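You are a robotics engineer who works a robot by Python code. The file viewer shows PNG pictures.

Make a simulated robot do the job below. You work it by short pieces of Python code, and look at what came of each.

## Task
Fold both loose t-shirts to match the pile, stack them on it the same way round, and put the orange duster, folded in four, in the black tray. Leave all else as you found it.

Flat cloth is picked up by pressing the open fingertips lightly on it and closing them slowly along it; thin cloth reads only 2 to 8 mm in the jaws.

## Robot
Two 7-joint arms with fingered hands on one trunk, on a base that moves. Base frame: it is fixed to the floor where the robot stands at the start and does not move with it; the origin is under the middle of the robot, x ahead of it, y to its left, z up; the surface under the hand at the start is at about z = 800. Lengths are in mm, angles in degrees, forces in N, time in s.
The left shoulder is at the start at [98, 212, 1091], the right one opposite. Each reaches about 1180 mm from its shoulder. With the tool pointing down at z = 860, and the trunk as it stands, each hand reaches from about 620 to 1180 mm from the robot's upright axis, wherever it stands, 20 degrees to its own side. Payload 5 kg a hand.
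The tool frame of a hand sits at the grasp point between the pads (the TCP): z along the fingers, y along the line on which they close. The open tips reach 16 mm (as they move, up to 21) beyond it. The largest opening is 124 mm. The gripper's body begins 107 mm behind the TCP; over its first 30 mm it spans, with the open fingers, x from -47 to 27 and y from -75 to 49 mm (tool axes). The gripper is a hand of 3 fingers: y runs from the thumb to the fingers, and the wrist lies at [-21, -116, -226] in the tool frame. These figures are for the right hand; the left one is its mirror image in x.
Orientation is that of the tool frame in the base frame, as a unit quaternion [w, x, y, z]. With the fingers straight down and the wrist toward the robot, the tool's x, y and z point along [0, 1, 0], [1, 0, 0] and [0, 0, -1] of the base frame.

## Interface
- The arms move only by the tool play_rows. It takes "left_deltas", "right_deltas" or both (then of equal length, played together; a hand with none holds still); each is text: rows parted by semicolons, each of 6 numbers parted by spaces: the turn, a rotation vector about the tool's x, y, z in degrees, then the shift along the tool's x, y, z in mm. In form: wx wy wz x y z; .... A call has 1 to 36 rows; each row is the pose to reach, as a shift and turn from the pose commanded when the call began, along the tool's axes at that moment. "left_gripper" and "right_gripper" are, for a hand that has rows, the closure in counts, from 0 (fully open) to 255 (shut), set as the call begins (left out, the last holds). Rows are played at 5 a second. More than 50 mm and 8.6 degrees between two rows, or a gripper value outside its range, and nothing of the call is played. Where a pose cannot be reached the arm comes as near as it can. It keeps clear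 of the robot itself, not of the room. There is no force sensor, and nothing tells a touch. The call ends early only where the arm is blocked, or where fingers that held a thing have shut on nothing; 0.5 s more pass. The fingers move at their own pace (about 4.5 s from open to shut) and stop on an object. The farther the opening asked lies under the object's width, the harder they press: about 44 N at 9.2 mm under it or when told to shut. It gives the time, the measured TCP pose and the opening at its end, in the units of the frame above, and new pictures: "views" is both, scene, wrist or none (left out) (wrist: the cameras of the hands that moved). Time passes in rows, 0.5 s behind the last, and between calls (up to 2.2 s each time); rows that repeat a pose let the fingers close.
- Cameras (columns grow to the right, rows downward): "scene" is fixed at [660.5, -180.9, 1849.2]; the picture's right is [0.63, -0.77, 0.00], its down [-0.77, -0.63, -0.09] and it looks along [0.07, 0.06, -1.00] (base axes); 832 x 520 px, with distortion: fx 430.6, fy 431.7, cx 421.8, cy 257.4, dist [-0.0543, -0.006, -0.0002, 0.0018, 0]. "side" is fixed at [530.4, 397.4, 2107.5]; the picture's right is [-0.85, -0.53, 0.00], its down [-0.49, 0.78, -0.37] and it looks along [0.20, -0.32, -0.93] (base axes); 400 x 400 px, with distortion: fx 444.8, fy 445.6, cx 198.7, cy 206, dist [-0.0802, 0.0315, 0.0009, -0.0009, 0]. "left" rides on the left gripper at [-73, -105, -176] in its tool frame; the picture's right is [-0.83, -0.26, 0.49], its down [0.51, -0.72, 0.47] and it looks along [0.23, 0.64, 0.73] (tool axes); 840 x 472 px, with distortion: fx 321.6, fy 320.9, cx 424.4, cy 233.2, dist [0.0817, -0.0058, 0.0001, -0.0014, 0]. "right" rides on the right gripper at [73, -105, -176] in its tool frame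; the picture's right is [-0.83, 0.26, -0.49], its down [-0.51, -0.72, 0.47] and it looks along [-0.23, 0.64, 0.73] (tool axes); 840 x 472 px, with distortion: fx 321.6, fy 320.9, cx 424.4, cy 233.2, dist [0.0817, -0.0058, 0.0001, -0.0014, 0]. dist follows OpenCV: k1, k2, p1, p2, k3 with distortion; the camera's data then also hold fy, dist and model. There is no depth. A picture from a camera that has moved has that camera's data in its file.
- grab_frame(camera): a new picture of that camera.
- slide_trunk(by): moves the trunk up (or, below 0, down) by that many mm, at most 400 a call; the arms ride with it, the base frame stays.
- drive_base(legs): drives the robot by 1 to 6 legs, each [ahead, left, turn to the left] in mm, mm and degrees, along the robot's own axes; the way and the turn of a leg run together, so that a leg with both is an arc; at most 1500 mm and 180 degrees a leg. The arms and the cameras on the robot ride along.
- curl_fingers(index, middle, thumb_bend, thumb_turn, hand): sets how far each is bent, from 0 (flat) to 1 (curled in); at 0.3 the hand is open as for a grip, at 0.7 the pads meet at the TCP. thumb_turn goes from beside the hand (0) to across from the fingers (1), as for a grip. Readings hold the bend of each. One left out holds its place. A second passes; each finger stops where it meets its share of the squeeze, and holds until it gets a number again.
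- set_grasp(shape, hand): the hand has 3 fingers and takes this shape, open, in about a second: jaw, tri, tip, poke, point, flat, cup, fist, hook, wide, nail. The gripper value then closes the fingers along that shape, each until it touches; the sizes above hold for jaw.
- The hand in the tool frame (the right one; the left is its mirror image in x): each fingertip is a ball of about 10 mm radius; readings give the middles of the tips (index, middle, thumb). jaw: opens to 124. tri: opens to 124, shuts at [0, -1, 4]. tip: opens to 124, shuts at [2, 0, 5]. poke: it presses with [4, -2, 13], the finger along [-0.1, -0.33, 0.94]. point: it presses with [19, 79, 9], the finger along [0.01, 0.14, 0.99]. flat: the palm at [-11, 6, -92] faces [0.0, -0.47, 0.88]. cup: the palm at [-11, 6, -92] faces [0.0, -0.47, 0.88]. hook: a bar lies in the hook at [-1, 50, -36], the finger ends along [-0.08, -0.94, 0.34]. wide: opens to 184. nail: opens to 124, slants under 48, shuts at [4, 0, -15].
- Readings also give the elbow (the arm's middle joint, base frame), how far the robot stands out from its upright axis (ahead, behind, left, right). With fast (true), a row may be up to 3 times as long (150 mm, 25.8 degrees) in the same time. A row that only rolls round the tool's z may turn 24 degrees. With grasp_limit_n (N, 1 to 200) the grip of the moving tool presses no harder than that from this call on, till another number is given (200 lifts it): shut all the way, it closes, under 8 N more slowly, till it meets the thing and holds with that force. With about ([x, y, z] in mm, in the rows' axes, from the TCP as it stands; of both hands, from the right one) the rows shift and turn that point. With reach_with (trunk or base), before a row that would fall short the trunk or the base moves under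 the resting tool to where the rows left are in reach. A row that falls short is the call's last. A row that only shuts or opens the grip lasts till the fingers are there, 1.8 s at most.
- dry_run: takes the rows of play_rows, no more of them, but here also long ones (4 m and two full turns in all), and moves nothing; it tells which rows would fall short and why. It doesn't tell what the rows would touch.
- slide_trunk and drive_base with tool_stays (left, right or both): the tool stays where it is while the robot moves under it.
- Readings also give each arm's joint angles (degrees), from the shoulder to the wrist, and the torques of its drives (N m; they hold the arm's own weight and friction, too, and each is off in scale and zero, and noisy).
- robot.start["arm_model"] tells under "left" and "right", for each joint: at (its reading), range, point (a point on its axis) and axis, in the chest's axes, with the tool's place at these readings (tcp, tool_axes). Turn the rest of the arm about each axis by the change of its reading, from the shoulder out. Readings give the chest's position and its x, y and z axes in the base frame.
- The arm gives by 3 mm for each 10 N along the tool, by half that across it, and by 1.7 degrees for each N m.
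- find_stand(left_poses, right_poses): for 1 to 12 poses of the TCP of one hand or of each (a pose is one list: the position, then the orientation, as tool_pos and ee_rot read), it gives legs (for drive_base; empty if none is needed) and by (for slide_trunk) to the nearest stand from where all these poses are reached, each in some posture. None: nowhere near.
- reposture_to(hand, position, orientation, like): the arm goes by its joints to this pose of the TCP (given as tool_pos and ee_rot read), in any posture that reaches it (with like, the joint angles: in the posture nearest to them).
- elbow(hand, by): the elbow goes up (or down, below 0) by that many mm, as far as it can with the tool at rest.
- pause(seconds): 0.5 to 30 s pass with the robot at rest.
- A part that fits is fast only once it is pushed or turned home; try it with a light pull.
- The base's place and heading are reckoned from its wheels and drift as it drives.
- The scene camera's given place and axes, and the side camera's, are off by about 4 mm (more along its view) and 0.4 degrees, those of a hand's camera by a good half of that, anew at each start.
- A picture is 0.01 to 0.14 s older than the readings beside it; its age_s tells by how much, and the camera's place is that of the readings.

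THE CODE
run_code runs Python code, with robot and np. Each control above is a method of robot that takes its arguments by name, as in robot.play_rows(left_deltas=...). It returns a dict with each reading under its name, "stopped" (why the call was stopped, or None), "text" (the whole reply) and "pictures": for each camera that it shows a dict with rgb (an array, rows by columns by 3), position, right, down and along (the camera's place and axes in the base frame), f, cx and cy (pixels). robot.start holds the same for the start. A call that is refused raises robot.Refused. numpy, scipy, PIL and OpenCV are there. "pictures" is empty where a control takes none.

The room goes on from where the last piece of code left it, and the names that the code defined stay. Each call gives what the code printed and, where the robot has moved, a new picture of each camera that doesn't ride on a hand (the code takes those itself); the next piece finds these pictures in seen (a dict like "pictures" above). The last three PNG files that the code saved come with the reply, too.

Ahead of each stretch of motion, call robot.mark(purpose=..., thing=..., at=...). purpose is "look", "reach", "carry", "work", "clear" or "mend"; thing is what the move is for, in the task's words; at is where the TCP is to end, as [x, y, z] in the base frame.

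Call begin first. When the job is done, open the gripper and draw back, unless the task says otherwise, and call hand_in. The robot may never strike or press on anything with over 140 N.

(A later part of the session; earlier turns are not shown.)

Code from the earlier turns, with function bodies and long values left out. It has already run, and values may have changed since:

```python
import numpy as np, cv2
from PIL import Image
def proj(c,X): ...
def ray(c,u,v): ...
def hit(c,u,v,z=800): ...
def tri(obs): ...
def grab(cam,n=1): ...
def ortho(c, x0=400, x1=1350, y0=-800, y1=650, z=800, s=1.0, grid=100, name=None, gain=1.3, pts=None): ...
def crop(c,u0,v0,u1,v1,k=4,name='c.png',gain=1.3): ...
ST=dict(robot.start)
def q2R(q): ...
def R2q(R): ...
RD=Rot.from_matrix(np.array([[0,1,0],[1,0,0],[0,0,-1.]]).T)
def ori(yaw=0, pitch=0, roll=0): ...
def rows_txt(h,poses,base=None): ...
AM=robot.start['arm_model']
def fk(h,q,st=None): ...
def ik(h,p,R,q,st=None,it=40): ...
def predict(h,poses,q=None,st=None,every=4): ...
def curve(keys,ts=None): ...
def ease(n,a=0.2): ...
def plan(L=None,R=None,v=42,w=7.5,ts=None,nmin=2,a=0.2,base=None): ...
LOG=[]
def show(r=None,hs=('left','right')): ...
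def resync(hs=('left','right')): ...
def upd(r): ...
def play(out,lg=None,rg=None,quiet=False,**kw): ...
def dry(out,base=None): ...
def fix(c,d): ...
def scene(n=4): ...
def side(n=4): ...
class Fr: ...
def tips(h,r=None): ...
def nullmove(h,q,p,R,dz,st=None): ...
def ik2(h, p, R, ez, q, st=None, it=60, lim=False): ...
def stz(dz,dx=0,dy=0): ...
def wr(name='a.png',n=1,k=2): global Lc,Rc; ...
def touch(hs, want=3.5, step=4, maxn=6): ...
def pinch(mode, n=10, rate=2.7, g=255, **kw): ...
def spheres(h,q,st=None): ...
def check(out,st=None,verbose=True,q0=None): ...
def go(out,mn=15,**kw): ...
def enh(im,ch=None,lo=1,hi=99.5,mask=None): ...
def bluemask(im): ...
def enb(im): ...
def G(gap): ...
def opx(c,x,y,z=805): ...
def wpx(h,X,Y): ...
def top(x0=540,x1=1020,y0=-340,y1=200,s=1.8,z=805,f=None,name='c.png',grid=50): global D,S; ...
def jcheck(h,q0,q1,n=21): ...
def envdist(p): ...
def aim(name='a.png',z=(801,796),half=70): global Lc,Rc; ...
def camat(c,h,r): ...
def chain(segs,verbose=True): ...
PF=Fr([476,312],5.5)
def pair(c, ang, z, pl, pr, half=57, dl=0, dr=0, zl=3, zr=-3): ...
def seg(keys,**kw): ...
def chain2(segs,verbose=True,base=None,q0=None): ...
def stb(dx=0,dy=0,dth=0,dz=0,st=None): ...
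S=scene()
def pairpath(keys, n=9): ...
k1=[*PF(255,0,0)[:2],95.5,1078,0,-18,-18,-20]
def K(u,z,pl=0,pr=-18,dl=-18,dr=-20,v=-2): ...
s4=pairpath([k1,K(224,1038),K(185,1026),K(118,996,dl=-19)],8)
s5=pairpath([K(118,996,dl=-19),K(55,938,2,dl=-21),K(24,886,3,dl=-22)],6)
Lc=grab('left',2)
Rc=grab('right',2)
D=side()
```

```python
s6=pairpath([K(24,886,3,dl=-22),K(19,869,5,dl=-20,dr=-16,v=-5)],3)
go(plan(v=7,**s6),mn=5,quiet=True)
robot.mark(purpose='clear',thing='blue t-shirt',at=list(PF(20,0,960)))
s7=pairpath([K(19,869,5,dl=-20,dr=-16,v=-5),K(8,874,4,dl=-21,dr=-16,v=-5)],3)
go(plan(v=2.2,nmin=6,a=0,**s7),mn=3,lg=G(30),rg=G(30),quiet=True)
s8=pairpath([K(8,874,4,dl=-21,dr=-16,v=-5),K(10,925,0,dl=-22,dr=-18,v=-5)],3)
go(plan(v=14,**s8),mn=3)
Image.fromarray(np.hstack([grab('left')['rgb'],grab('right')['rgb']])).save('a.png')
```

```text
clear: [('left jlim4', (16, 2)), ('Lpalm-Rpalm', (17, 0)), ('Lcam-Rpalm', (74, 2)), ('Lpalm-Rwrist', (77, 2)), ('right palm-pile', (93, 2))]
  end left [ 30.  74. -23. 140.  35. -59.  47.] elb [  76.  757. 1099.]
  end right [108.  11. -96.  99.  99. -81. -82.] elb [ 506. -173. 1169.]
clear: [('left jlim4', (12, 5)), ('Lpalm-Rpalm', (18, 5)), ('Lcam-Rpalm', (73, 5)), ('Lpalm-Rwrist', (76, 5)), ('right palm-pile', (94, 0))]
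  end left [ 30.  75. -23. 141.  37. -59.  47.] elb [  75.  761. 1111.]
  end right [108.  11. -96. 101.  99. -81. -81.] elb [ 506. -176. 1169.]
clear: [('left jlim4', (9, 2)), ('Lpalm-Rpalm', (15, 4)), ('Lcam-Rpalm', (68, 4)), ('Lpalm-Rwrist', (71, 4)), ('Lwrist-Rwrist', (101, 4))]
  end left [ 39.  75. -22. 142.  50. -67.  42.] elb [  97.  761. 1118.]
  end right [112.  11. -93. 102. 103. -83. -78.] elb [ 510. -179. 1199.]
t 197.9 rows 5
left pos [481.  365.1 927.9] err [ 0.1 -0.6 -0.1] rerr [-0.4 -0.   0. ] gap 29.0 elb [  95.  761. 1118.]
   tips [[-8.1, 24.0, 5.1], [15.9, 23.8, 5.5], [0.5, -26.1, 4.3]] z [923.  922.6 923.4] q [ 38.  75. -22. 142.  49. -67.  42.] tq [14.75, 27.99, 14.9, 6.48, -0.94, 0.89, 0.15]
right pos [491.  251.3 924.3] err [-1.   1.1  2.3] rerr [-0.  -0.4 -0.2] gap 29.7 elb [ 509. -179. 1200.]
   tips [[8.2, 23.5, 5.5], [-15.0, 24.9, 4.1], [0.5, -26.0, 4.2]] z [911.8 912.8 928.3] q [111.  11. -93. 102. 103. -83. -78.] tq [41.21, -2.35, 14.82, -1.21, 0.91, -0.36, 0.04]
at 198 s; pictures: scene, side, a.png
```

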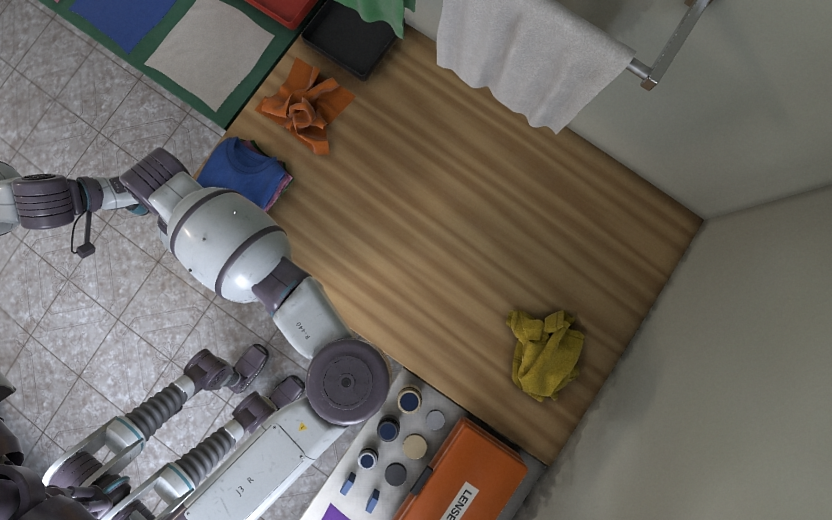

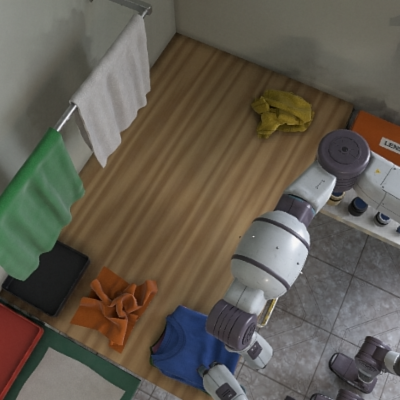

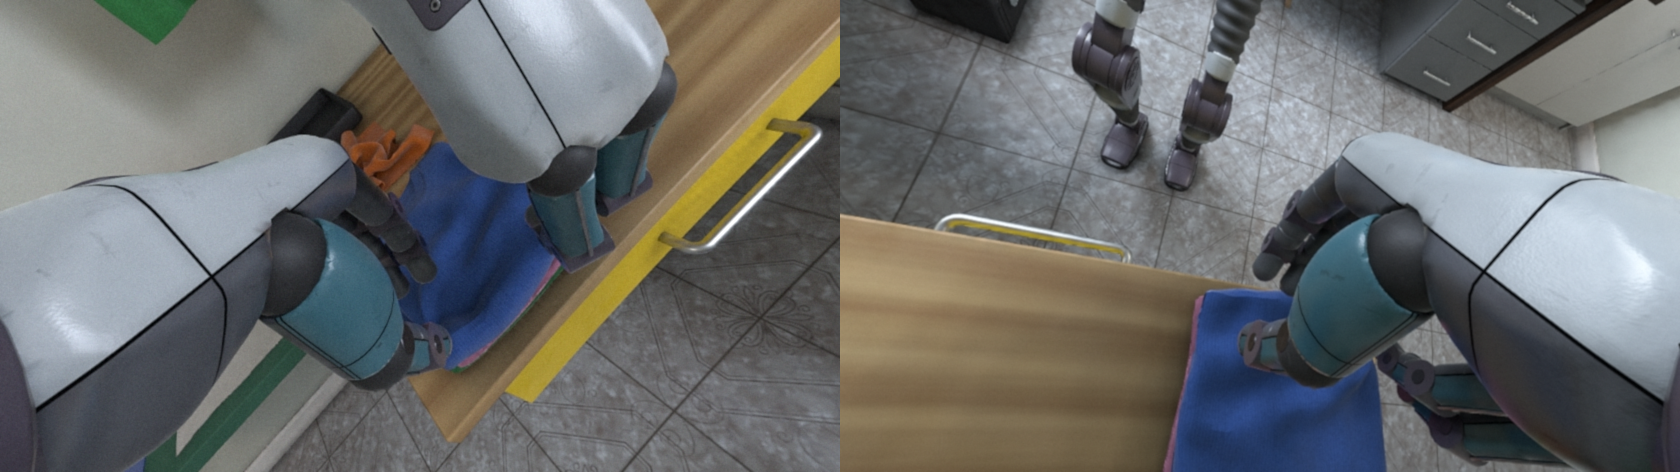

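```python
PILE_Z=868
robot.mark(purpose='reach',thing='yellow t-shirt',at=[790,-450,950])
o=plan(R=[([540,170,965],ori(140,-12)),([640,-60,985],ori(70,-4)),([720,-280,985],ori(10,0)),([745,-390,975],ori(-25,0))],
       L=[([510,370,965],ori(-20,0)),([580,330,985],ori(-25,0)),([650,240,990],ori(-30,0)),([690,160,990],ori(-30,0))],ts=[0,.18,.52,.82,1],v=45,w=8)
go(o,mn=3,lg=G(40),rg=G(40))
Rc=grab('right',4);Lc=grab('left',2)
Image.fromarray(np.hstack([Lc['rgb'],Rc['rgb']])).save('a.png')
S=scene(8);D=side(8)
Image.fromarray(np.hstack([ortho(c,440,730,200,470,z=850,s=3,grid=20,gain=1.6) for c in (S,D)])).save('b.png')
```

```text
clear: [('left jlim4', (10, 0)), ('Lpalm-Rpalm', (19, 0)), ('right elbow-rwall', (46, 27)), ('Lcam-Rpalm', (71, 0)), ('Lpalm-Rwrist', (76, 0))]
  end left [ 77.  34. -43. 113.  49. -87.  24.] elb [ 368.  550. 1005.]
  end right [113.  70. -90. 101.  55. -67.  64.] elb [ 235. -557. 1231.]
STOPPED stopped in row 20 (right hand): the arm was blocked; the commanded pose is now the measured one
clock: 202.2
left_tool_pos: [579.8, 327.7, 985.6]
left_ee_rot: [0.004, 0.843, 0.538, -0.001]
left_finger_gap: 37.8
left_shape: jaw
left_bend: [0.57, 0.57, 0.58, 1.0]
left_fingertips: [[-7.5, 29.3, 5.2], [16.2, 28.6, 5.0], [-0.5, -31.2, 3.4]]
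left_joint angles: [60.8, 58.6, -28.3, 129.3, 58.8, -79.7, 26.0]
left_joint torques: [24.4, 20.92, 14.64, 6.85, -0.79, 1.19, 0.22]
left_elbow: [209.0, 702.0, 1044.0]
right_tool_pos: [640.7, -65.5, 986.6]
right_ee_rot: [-0.007, 0.189, 0.981, -0.031]
right_finger_gap: 38.1
right_shape: jaw
right_bend: [0.57, 0.57, 0.58, 1.0]
right_fingertips: [[8.4, 28.5, 5.3], [-15.1, 29.1, 3.6], [-0.5, -30.2, 3.0]]
right_joint angles: [112.1, 56.2, -87.4, 109.2, 97.2, -57.7, -18.2]
right_joint torques: [36.1, -0.58, 15.63, -1.73, 0.68, 0.82, 0.13]
right_elbow: [329.9, -499.0, 1221.9]
left joints allow a turn about the tool's z of: [210.0, -120.0]
right joints allow a turn about the tool's z of: [170.0, -160.0]
trunk travel left (down, up): [-438.0, 125.0]
robot x, y, heading: [-35.8, 90.1, -0.3]
stands out: [730.0, 260.0, 710.0, 670.0]
chest position: [16.0, 91.5, 1253.5]
chest axes: [[0.8934, -0.0006, -0.4493], [0.0003, 1.0, -0.0006], [0.4493, 0.0004, 0.8934]]
stopped in row 20 (right hand): the arm was blocked; the commanded pose is now the measured one
left pos [579.8 327.7 985.6] err [-110.2  167.7   -4.4] rerr [-0.3 -0.3 -5.1] gap 37.8 elb [ 209.  702. 1044.]
   tips [[-7.5, 29.3, 5.2], [16.2, 28.6, 5.0], [-0.5, -31.2, 3.4]] z [980.6 980.7 982. ] q [ 61.  59. -28. 129.  59. -80.  26.] tq [24.4, 20.92, 14.64, 6.85, -0.79, 1.19, 0.22]
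right pos [640.7 -65.5 986.6] err [-104.3  324.5   11.6] rerr [  2.9  -2.9 -93.2] gap 38.1 elb [ 330. -499. 1222.]
   tips [[8.4, 28.5, 5.3], [-15.1, 29.1, 3.6], [-0.5, -30.2, 3.0]] z [979.5 981.1 985.5] q [112.  56. -87. 109.  97. -58. -18.] tq [36.1, -0.58, 15.63, -1.73, 0.68, 0.82, 0.13]
Traceback (most recent call last):
  File "code71", line 6, in <module>
    go(o,mn=3,lg=G(40),rg=G(40))
    ~~^^^^^^^^^^^^^^^^^^^^^^^^^^
  File "code19", line 41, in go
    return play(out,**kw)
  File "code6", line 74, in play
    print('STOPPED',r['stopped']); print(r['text']); show(); resync(out.keys()); raise RuntimeError('stopped')
                                                                                 ^^^^^^^^^^^^^^^^^^^^^^^^^^^^^
RuntimeError: stopped
at 203 s; pictures: scene, side
```

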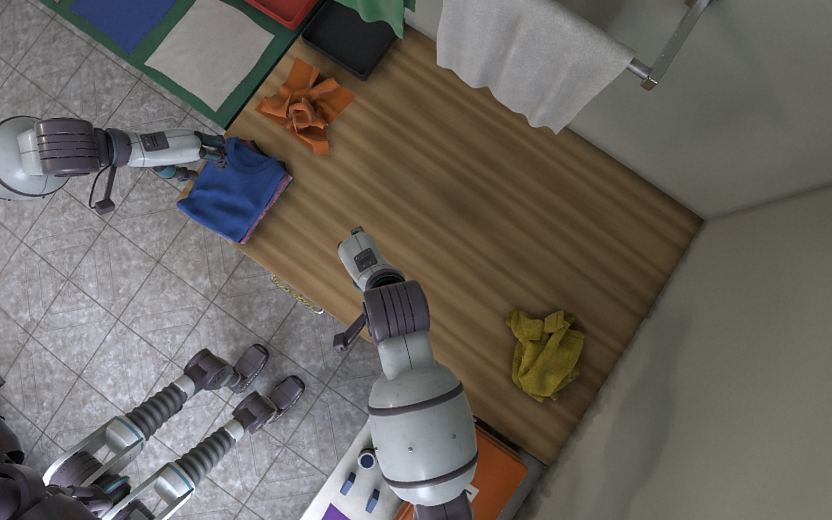

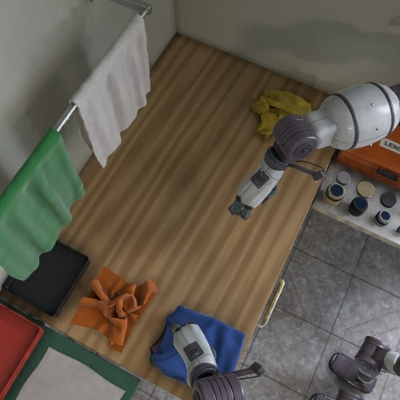

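```python
S=scene(6);D=side(6);Rc=grab('right',4);Lc=grab('left',3)
for p in ([330,-499,1222],[300,-600,1222],[300,-680,1222],[300,-680,1300],[500,-665,1222],[500,-665,1400]): print(p,proj(S,p).round(),proj(D,p).round(),proj(Lc,p).round(),proj(Rc,p).round())
Image.fromarray(np.hstack([crop(D,250,0,400,220,4,'a.png',2.0),crop(S,420,300,720,520,4,'a.png',2.0)])).save('a.png')
Image.fromarray(np.hstack([Lc['rgb'],Rc['rgb']])).save('b.png')
Image.fromarray(np.hstack([ortho(c,440,730,200,470,z=850,s=3,grid=20,gain=1.6) for c in (S,D)])).save('c.png')
print(len(o['right']),[ (i,p.round(),(R*RD.inv()).as_euler('zyx',degrees=True).round()) for i,(p,R) in enumerate(o['right']) if 15<=i<=22])
```

```text
[330, -499, 1222] [445. 617.] [459.  95.] [-10000. -10000.] [-10000. -10000.]
[300, -600, 1222] [487. 674.] [482.  73.] [-10000. -10000.] [-10000. -10000.]
[300, -680, 1222] [529. 705.] [491.  53.] [-10000. -10000.] [-10000. -10000.]
[300, -680, 1300] [542. 752.] [510.  31.] [-10000. -10000.] [-10000. -10000.]
[500, -665, 1222] [610. 594.] [418.  23.] [-10000. -10000.] [-10000. -10000.]
[500, -665, 1400] [675. 695.] [452. -34.] [-10000. -10000.] [-10000. -10000.]
34 [(15, array([624., -21., 984.]), array([81.,  1., -5.])), (16, array([634., -46., 985.]), array([74.,  1., -4.])), (17, array([644., -71., 985.]), array([67.,  1., -3.])), (18, array([654., -96., 985.]), array([61.,  1., -3.])), (19, array([ 665., -122.,  985.]), array([54.,  1., -2.])), (20, array([ 675., -149.,  985.]), array([47.,  1., -2.])), (21, array([ 685., -175.,  985.]), array([39.,  1., -1.])), (22, array([ 695., -202.,  985.]), array([32.,  1., -1.]))]
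at 203 s; pictures: a.png, b.png, c.png
```

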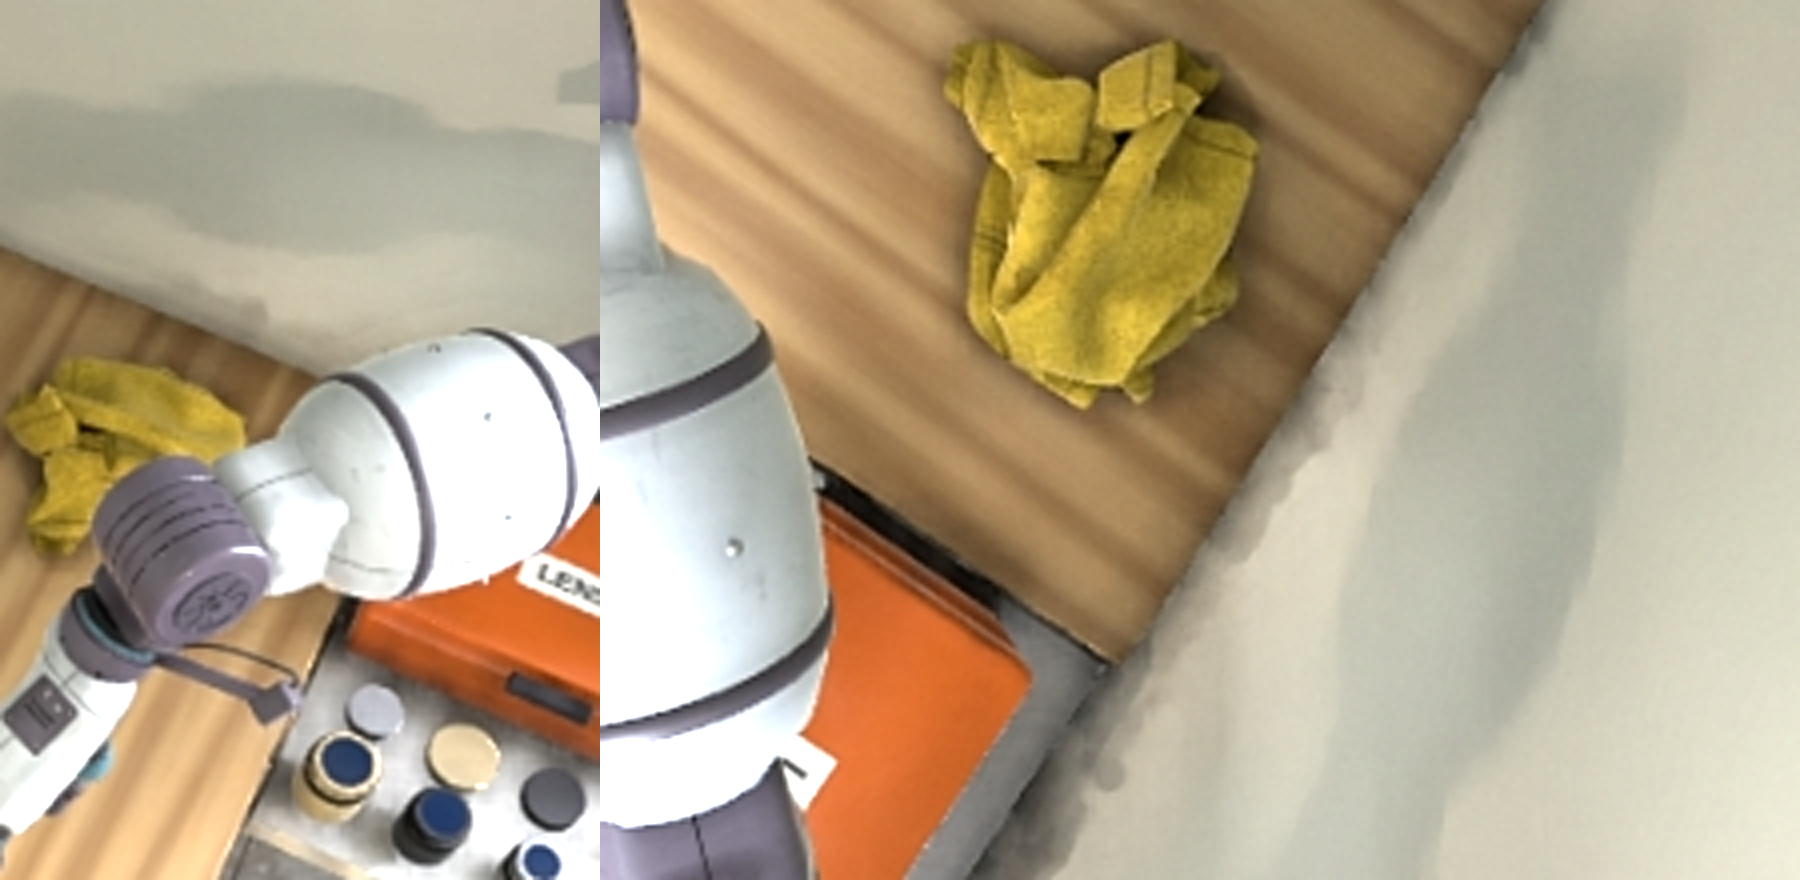

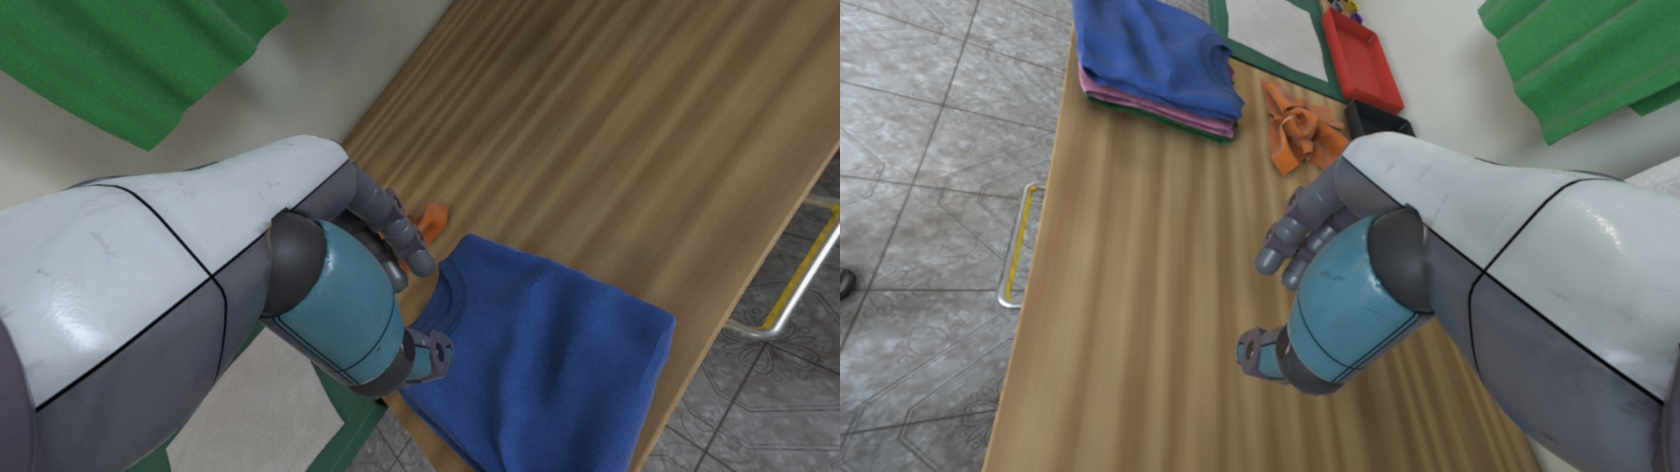

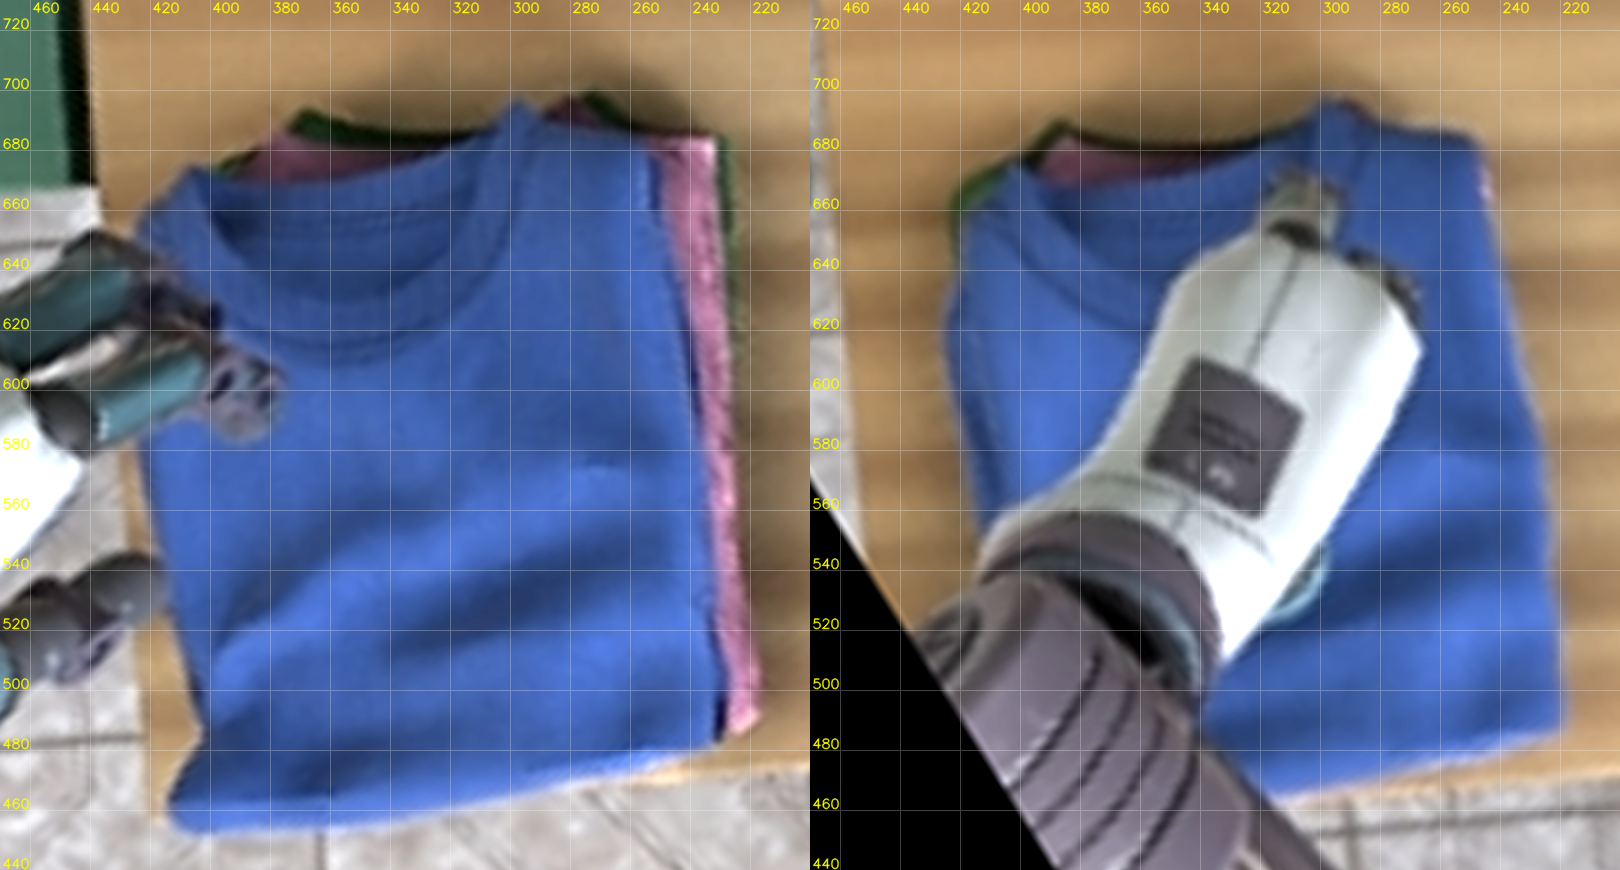

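```python
import inspect
show()
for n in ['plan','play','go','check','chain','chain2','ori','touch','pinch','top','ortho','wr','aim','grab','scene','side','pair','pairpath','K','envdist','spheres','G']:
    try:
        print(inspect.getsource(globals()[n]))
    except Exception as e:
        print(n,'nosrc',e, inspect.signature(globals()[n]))
```

```text
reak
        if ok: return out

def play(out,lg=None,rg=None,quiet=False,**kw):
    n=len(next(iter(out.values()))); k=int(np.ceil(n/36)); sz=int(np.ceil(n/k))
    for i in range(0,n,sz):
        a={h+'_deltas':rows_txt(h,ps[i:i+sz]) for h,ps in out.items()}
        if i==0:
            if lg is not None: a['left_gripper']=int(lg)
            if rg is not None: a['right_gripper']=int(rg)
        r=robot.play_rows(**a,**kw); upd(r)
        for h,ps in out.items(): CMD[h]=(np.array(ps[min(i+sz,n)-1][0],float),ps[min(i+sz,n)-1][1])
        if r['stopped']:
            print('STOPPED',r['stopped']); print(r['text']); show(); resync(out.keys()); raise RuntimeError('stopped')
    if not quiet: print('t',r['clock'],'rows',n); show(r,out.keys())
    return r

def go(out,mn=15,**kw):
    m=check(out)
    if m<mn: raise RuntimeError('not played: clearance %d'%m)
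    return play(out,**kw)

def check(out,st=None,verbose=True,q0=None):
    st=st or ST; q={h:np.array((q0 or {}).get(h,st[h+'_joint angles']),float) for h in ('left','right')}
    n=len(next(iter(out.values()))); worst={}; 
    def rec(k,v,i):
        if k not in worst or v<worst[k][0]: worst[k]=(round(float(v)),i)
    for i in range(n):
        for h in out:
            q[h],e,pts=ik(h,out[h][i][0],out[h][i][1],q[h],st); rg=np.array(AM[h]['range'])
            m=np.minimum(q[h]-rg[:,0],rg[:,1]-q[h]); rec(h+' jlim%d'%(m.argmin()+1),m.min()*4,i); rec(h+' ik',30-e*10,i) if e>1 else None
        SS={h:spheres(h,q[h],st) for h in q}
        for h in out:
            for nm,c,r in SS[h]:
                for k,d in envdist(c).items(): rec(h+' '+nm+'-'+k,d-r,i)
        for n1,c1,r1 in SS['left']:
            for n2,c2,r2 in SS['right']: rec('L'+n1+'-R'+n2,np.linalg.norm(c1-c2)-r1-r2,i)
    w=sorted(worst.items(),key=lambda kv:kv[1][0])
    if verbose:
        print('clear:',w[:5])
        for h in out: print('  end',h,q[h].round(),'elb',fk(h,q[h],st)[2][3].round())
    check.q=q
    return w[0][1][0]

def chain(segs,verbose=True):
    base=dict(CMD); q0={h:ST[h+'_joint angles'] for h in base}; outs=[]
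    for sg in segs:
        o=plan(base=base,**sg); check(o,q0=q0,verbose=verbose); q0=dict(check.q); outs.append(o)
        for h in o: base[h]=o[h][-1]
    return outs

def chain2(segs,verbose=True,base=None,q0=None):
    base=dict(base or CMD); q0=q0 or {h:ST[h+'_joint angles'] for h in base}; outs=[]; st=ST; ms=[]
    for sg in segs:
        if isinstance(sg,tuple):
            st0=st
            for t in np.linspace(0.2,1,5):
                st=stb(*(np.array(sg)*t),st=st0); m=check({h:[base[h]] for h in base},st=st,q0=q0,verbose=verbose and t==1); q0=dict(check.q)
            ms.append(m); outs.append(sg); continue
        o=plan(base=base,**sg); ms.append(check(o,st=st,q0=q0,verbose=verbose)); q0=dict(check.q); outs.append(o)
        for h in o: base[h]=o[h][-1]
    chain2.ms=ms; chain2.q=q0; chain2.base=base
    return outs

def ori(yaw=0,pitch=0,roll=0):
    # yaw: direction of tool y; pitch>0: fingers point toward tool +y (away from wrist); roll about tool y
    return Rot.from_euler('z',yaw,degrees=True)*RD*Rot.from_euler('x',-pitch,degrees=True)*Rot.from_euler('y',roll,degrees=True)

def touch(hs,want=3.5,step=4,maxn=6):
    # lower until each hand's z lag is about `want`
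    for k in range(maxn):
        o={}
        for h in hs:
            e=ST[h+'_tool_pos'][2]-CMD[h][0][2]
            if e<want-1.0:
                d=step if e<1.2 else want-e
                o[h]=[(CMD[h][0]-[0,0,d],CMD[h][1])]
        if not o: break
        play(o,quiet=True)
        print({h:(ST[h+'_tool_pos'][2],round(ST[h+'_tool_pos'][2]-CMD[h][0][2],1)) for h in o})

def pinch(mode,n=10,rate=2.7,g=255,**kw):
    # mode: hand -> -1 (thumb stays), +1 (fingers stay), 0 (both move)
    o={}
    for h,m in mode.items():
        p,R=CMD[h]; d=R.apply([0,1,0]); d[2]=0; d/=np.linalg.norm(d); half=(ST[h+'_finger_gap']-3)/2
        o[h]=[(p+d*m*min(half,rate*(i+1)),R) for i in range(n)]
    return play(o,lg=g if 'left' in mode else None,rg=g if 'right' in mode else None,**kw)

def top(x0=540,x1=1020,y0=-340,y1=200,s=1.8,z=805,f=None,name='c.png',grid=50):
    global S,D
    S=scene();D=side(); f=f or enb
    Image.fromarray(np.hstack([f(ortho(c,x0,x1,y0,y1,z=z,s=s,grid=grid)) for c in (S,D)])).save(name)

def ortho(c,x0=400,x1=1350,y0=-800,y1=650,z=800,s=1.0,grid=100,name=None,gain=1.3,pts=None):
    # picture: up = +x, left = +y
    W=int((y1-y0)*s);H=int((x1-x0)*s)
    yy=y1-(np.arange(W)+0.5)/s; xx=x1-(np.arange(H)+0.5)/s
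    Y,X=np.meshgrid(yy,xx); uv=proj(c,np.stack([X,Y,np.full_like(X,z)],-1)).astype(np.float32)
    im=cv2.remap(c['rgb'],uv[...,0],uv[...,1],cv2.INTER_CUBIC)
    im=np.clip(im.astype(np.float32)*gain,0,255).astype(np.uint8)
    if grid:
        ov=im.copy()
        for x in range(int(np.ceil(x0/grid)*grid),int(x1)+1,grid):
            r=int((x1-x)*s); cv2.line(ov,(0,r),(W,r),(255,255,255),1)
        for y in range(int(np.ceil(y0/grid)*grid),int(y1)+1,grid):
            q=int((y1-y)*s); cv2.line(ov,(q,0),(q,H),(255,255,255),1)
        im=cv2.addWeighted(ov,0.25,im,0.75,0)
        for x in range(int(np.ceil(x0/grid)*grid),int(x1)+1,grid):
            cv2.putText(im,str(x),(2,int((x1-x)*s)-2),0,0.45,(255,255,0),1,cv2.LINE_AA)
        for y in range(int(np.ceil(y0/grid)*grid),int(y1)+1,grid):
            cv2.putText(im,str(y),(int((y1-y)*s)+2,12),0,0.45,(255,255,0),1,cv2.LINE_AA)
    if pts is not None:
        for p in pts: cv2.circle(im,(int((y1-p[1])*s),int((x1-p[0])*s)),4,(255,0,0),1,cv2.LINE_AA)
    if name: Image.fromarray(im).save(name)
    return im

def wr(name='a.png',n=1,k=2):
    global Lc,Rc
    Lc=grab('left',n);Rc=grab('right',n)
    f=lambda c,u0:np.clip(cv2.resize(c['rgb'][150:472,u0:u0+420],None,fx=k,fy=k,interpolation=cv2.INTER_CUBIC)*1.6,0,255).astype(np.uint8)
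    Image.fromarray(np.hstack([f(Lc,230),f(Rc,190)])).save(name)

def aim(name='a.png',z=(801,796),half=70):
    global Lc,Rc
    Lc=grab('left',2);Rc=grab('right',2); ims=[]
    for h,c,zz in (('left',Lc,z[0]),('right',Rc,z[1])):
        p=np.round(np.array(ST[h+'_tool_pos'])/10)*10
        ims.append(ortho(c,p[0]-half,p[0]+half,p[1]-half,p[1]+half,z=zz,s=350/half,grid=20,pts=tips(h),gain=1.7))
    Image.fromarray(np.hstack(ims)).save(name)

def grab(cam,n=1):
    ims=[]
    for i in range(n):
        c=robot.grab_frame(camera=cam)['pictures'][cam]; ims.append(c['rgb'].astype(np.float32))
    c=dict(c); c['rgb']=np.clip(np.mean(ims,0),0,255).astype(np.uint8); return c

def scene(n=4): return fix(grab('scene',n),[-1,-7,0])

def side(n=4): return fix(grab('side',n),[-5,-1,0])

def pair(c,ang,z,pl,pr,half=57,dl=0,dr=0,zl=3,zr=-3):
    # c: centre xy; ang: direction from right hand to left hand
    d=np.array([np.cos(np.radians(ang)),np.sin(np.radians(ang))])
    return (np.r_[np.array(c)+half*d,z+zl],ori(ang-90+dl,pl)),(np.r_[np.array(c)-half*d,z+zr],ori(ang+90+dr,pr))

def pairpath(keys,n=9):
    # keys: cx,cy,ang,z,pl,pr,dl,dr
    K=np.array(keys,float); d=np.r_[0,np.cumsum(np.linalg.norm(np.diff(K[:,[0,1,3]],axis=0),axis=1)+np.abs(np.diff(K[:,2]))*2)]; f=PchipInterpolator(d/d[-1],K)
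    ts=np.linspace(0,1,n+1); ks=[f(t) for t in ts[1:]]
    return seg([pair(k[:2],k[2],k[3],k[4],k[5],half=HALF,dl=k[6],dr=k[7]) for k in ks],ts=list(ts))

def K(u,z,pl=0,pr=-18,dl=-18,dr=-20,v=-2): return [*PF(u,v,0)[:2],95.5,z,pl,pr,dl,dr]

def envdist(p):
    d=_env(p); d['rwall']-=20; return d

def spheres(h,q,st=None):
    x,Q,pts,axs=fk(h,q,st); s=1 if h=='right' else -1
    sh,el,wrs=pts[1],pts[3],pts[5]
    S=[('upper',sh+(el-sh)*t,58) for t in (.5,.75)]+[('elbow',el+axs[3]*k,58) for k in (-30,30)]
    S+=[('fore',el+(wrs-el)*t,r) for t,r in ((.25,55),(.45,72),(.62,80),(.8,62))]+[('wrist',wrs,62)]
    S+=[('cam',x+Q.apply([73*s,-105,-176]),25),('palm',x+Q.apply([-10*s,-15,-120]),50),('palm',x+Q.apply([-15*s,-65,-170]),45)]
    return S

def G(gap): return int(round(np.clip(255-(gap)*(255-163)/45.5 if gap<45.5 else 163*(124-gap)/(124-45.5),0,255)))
at 203 s; pictures: none, as the robot has not moved
```

```python
show()
S=scene();D=side()
Image.fromarray(cv2.resize(S['rgb'],None,fx=1.8,fy=1.8,interpolation=cv2.INTER_CUBIC)).save('a.png')
Image.fromarray(cv2.resize(D['rgb'],None,fx=2.4,fy=2.4,interpolation=cv2.INTER_CUBIC)).save('b.png')
Lc=grab('left',2);Rc=grab('right',2)
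Image.fromarray(np.clip(np.vstack([Lc['rgb'],Rc['rgb']])*1.4,0,255).astype(np.uint8)).resize((1260,1416)).save('c.png')
```

```text
left pos [579.8 327.7 985.6] err [0. 0. 0.] rerr [0. 0. 0.] gap 37.8 elb [ 209.  702. 1044.]
   tips [[-7.5, 29.3, 5.2], [16.2, 28.6, 5.0], [-0.5, -31.2, 3.4]] z [980.6 980.7 982. ] q [ 61.  59. -28. 129.  59. -80.  26.] tq [24.4, 20.92, 14.64, 6.85, -0.79, 1.19, 0.22]
right pos [640.7 -65.5 986.6] err [0. 0. 0.] rerr [0. 0. 0.] gap 38.1 elb [ 330. -499. 1222.]
   tips [[8.4, 28.5, 5.3], [-15.1, 29.1, 3.6], [-0.5, -30.2, 3.0]] z [979.5 981.1 985.5] q [112.  56. -87. 109.  97. -58. -18.] tq [36.1, -0.58, 15.63, -1.73, 0.68, 0.82, 0.13]
at 203 s; pictures: a.png, b.png, c.png
```

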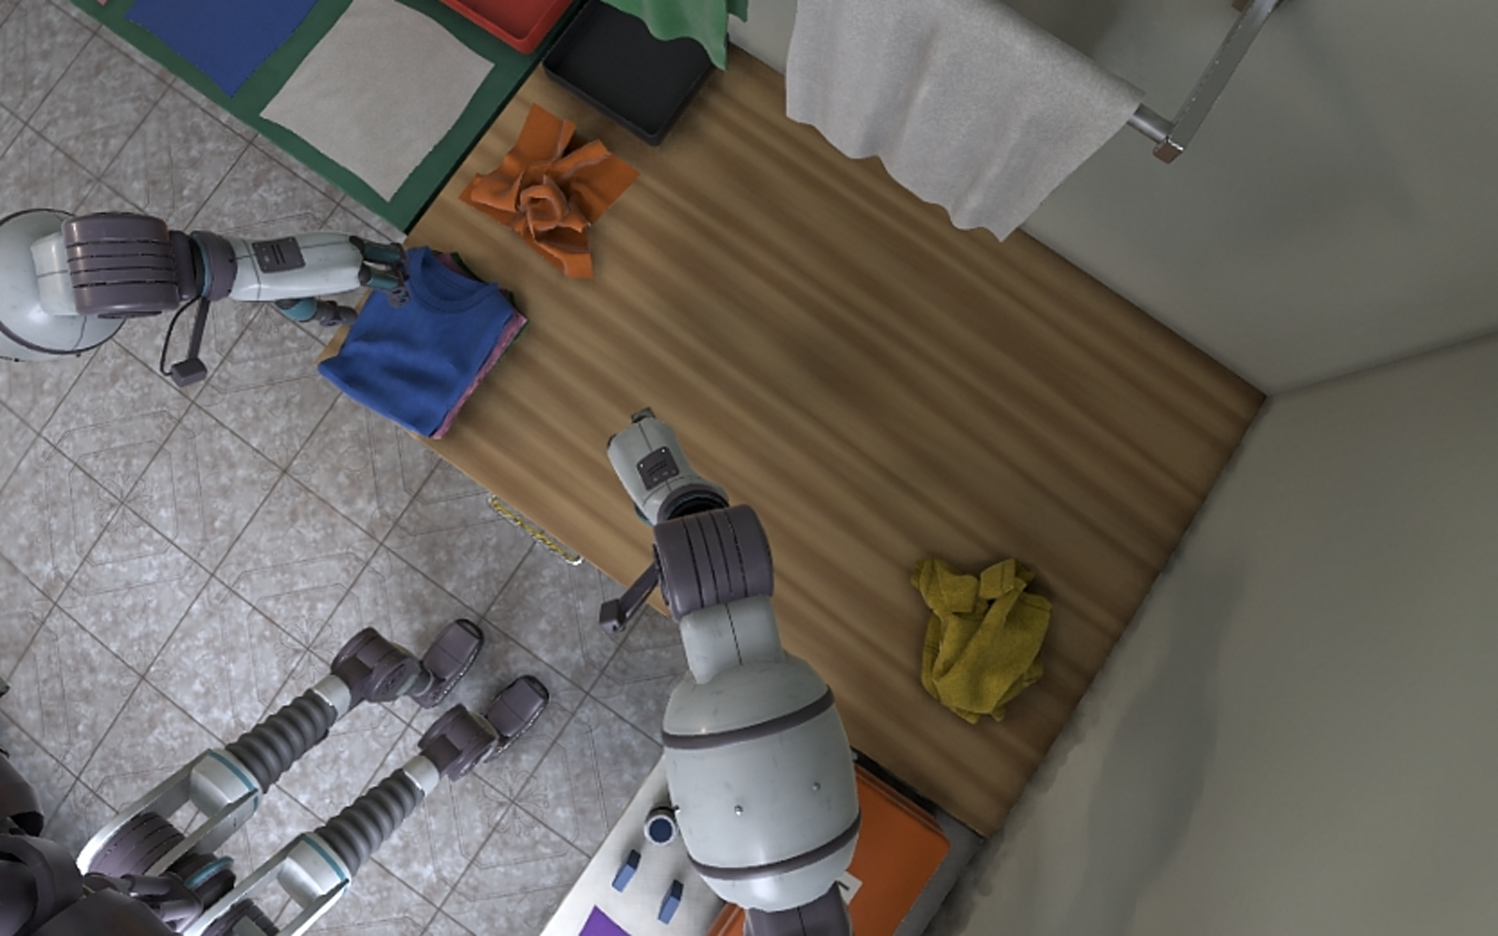

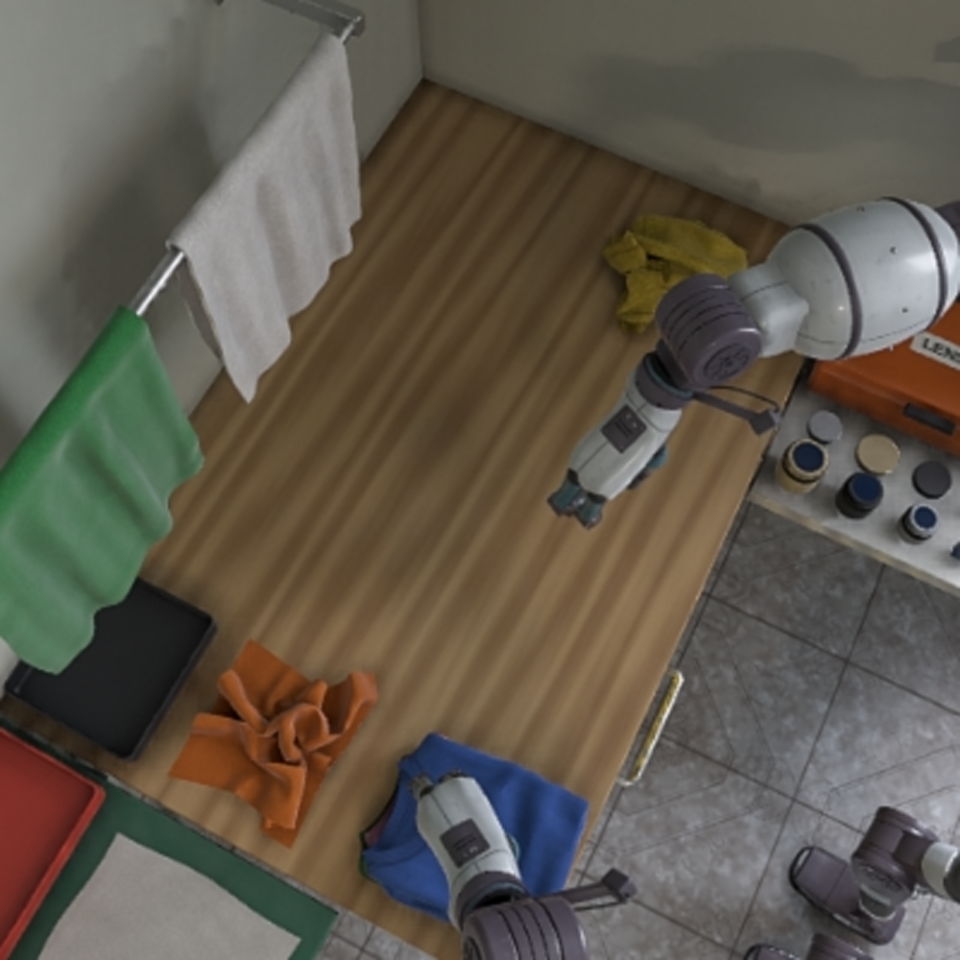

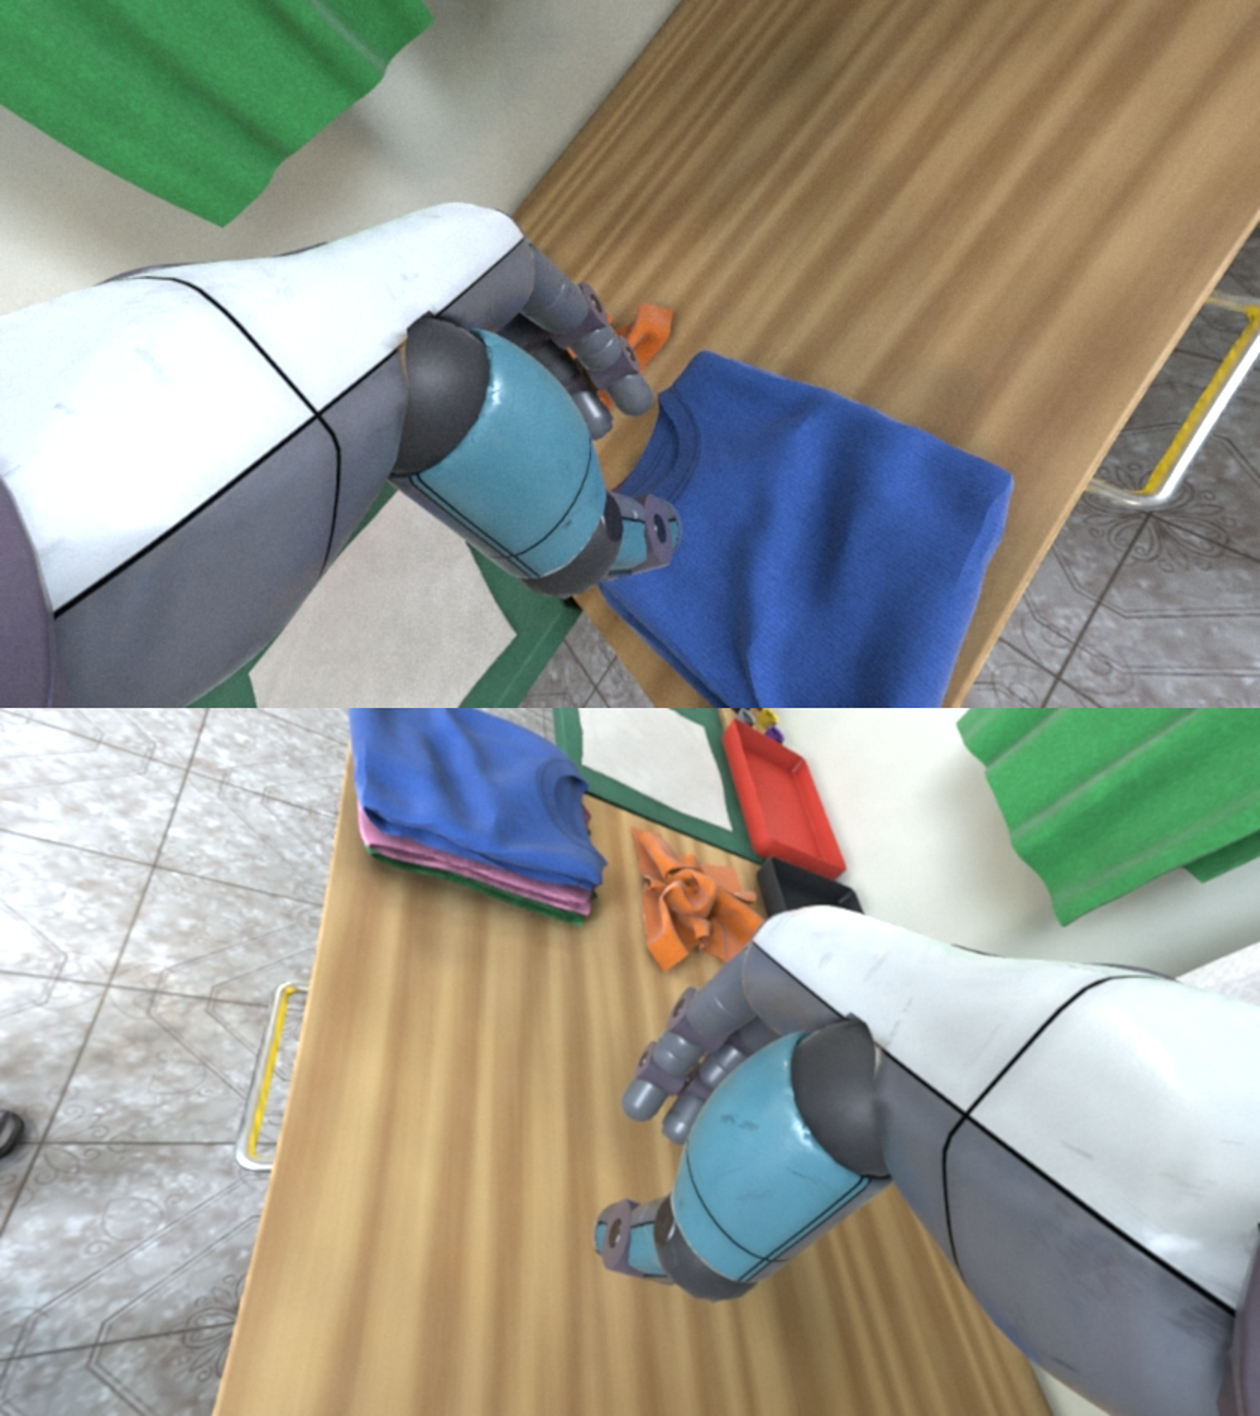

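```python
for r in LOG[-3:]:
    print(r['text'] if isinstance(r,dict) and 'text' in r else r); print('-----')
print(AM['right'])
x,Q,pts,axs=fk('right',ST['right_joint angles']); print(np.round(pts))
```

```text
clock: 196.1
left_tool_pos: [478.6, 365.0, 876.7]
left_ee_rot: [0.028, 0.794, 0.606, 0.022]
left_finger_gap: 28.7
left_shape: jaw
left_bend: [0.66, 0.63, 0.62, 1.0]
left_fingertips: [[-8.7, 19.2, 3.4], [16.0, 21.7, 3.7], [-1.3, -17.7, 2.0]]
left_joint angles: [29.3, 75.1, -22.4, 141.3, 36.4, -59.3, 47.5]
left_joint torques: [13.78, 27.72, 14.54, 9.19, -0.87, 0.87, 0.13]
left_elbow: [75.1, 760.9, 1110.1]
right_tool_pos: [488.8, 251.0, 872.8]
right_ee_rot: [0.101, -0.631, 0.76, -0.119]
right_finger_gap: 25.2
right_shape: jaw
right_bend: [0.64, 0.63, 0.65, 1.0]
right_fingertips: [[8.3, 20.8, 3.5], [-15.9, 21.1, 4.1], [0.9, -12.9, 1.0]]
right_joint angles: [108.5, 10.8, -95.9, 101.2, 99.5, -80.6, -80.8]
right_joint torques: [41.77, -3.34, 15.08, -0.27, 0.99, -0.46, 0.01]
right_elbow: [506.9, -176.0, 1173.0]
left joints allow a turn about the tool's z of: [170.0, -20.0]
right joints allow a turn about the tool's z of: [170.0, -70.0]
trunk travel left (down, up): [-439.0, 124.0]
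robot x, y, heading: [-35.7, 90.1, -0.3]
stands out: [660.0, 260.0, 760.0, 330.0]
chest position: [17.7, 90.7, 1253.6]
chest axes: [[0.8928, 0.0, -0.4504], [0.0, 1.0, 0.0], [0.4504, 0.0, 0.8928]]
-----
clock: 197.9
left_tool_pos: [481.0, 365.1, 927.9]
left_ee_rot: [0.003, 0.801, 0.598, 0.002]
left_finger_gap: 29.0
left_shape: jaw
left_bend: [0.61, 0.61, 0.61, 1.0]
left_fingertips: [[-8.1, 24.0, 5.1], [15.9, 23.8, 5.5], [0.5, -26.1, 4.3]]
left_joint angles: [38.2, 74.9, -21.5, 141.8, 49.0, -67.1, 42.5]
left_joint torques: [14.75, 27.99, 14.9, 6.48, -0.94, 0.89, 0.15]
left_elbow: [95.0, 760.9, 1117.9]
right_tool_pos: [491.0, 251.3, 924.3]
right_ee_rot: [0.1, -0.62, 0.769, -0.12]
right_finger_gap: 29.7
right_shape: jaw
right_bend: [0.61, 0.61, 0.61, 1.0]
right_fingertips: [[8.2, 23.5, 5.5], [-15.0, 24.9, 4.1], [0.5, -26.0, 4.2]]
right_joint angles: [111.4, 11.2, -93.0, 102.3, 102.7, -82.7, -78.2]
right_joint torques: [41.21, -2.35, 14.82, -1.21, 0.91, -0.36, 0.04]
right_elbow: [509.0, -179.1, 1200.1]
left joints allow a turn about the tool's z of: [170.0, -10.0]
right joints allow a turn about the tool's z of: [160.0, -70.0]
trunk travel left (down, up): [-439.0, 124.0]
robot x, y, heading: [-35.7, 90.1, -0.3]
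stands out: [670.0, 260.0, 760.0, 330.0]
chest position: [17.2, 90.7, 1254.7]
chest axes: [[0.8938, 0.0, -0.4485], [0.0, 1.0, 0.0], [0.4485, 0.0, 0.8938]]
-----
clock: 202.2
left_tool_pos: [579.8, 327.7, 985.6]
left_ee_rot: [0.004, 0.843, 0.538, -0.001]
left_finger_gap: 37.8
left_shape: jaw
left_bend: [0.57, 0.57, 0.58, 1.0]
left_fingertips: [[-7.5, 29.3, 5.2], [16.2, 28.6, 5.0], [-0.5, -31.2, 3.4]]
left_joint angles: [60.8, 58.6, -28.3, 129.3, 58.8, -79.7, 26.0]
left_joint torques: [24.4, 20.92, 14.64, 6.85, -0.79, 1.19, 0.22]
left_elbow: [209.0, 702.0, 1044.0]
right_tool_pos: [640.7, -65.5, 986.6]
right_ee_rot: [-0.007, 0.189, 0.981, -0.031]
right_finger_gap: 38.1
right_shape: jaw
right_bend: [0.57, 0.57, 0.58, 1.0]
right_fingertips: [[8.4, 28.5, 5.3], [-15.1, 29.1, 3.6], [-0.5, -30.2, 3.0]]
right_joint angles: [112.1, 56.2, -87.4, 109.2, 97.2, -57.7, -18.2]
right_joint torques: [36.1, -0.58, 15.63, -1.73, 0.68, 0.82, 0.13]
right_elbow: [329.9, -499.0, 1221.9]
left joints allow a turn about the tool's z of: [210.0, -120.0]
right joints allow a turn about the tool's z of: [170.0, -160.0]
trunk travel left (down, up): [-438.0, 125.0]
robot x, y, heading: [-35.8, 90.1, -0.3]
stands out: [730.0, 260.0, 710.0, 670.0]
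chest position: [16.0, 91.5, 1253.5]
chest axes: [[0.8934, -0.0006, -0.4493], [0.0003, 1.0, -0.0006], [0.4493, 0.0004, 0.8934]]
stopped in row 20 (right hand): the arm was blocked; the commanded pose is now the measured one
-----
{'at': [95.84, 52.81, -39.55, 129.67, -122.98, 103.45, -124.43], 'range': [[-66.0, 170.0], [-23.0, 147.0], [-147.0, 147.0], [2.0, 144.0], [-164.0, 164.0], [-115.0, 115.0], [-172.0, 172.0]], 'point': [[20.0, -128.0, 0.0], [20.0, -211.7, 0.0], [106.3, -326.1, 8.8], [323.0, -579.0, 58.8], [341.5, -478.5, 162.8], [324.7, -236.8, 340.2], [377.1, -236.9, 323.7]], 'axis': [[0.0, -1.0, 0.0], [0.1018, 0.0, -0.9948], [0.6013, -0.7966, 0.0615], [-0.6759, -0.4661, 0.5709], [-0.0559, 0.8048, 0.5909], [-0.2486, 0.5619, -0.7889], [0.9535, -0.0015, -0.3015]], 'slides': [False, False, False, False, False, False, False], 'tcp': [549.8, -216.0, 223.6], 'tool_axes': [[0.0001, 1.0, -0.0044], [0.8146, 0.0024, 0.58], [0.5801, -0.0036, -0.8146]]}
[[  34.  -37. 1245.]
 [  34. -120. 1245.]
 [ 113. -240. 1238.]
 [ 329. -498. 1223.]
 [ 443. -407. 1220.]
 [ 624. -167. 1218.]
 [ 635. -139. 1172.]]
at 203 s; pictures: none, as the robot has not moved
```

```python
S=scene(10);D=side(10)
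def eny(im,lo=25,hi=200):
    a=im.astype(np.float32); g=a[...,0]*0.5+a[...,1]*0.5
    b=cv2.GaussianBlur(g,(0,0),9); g2=g+1.0*(g-b)
    k=np.clip((g2-lo)/(hi-lo),0,1)*255/np.maximum(g,1)
    return np.clip(a*k[...,None],0,255).astype(np.uint8)
top(600,900,-620,-320,s=2.8,z=830,f=eny,name='a.png',grid=50)
S0=robot.start['pictures']
print(S0.keys())
Image.fromarray(np.hstack([cv2.resize(S0['scene']['rgb'],None,fx=1.5,fy=1.5),cv2.resize(S0['side']['rgb'],(780,780))])).save('b.png')
if 'right' in S0: Image.fromarray(np.clip(np.vstack([S0['left']['rgb'],S0['right']['rgb']])*1.3,0,255).astype(np.uint8)).resize((1260,1416)).save('c.png')
```

```text
dict_keys(['scene', 'right', 'left', 'side'])
at 203 s; pictures: a.png, c.png
```

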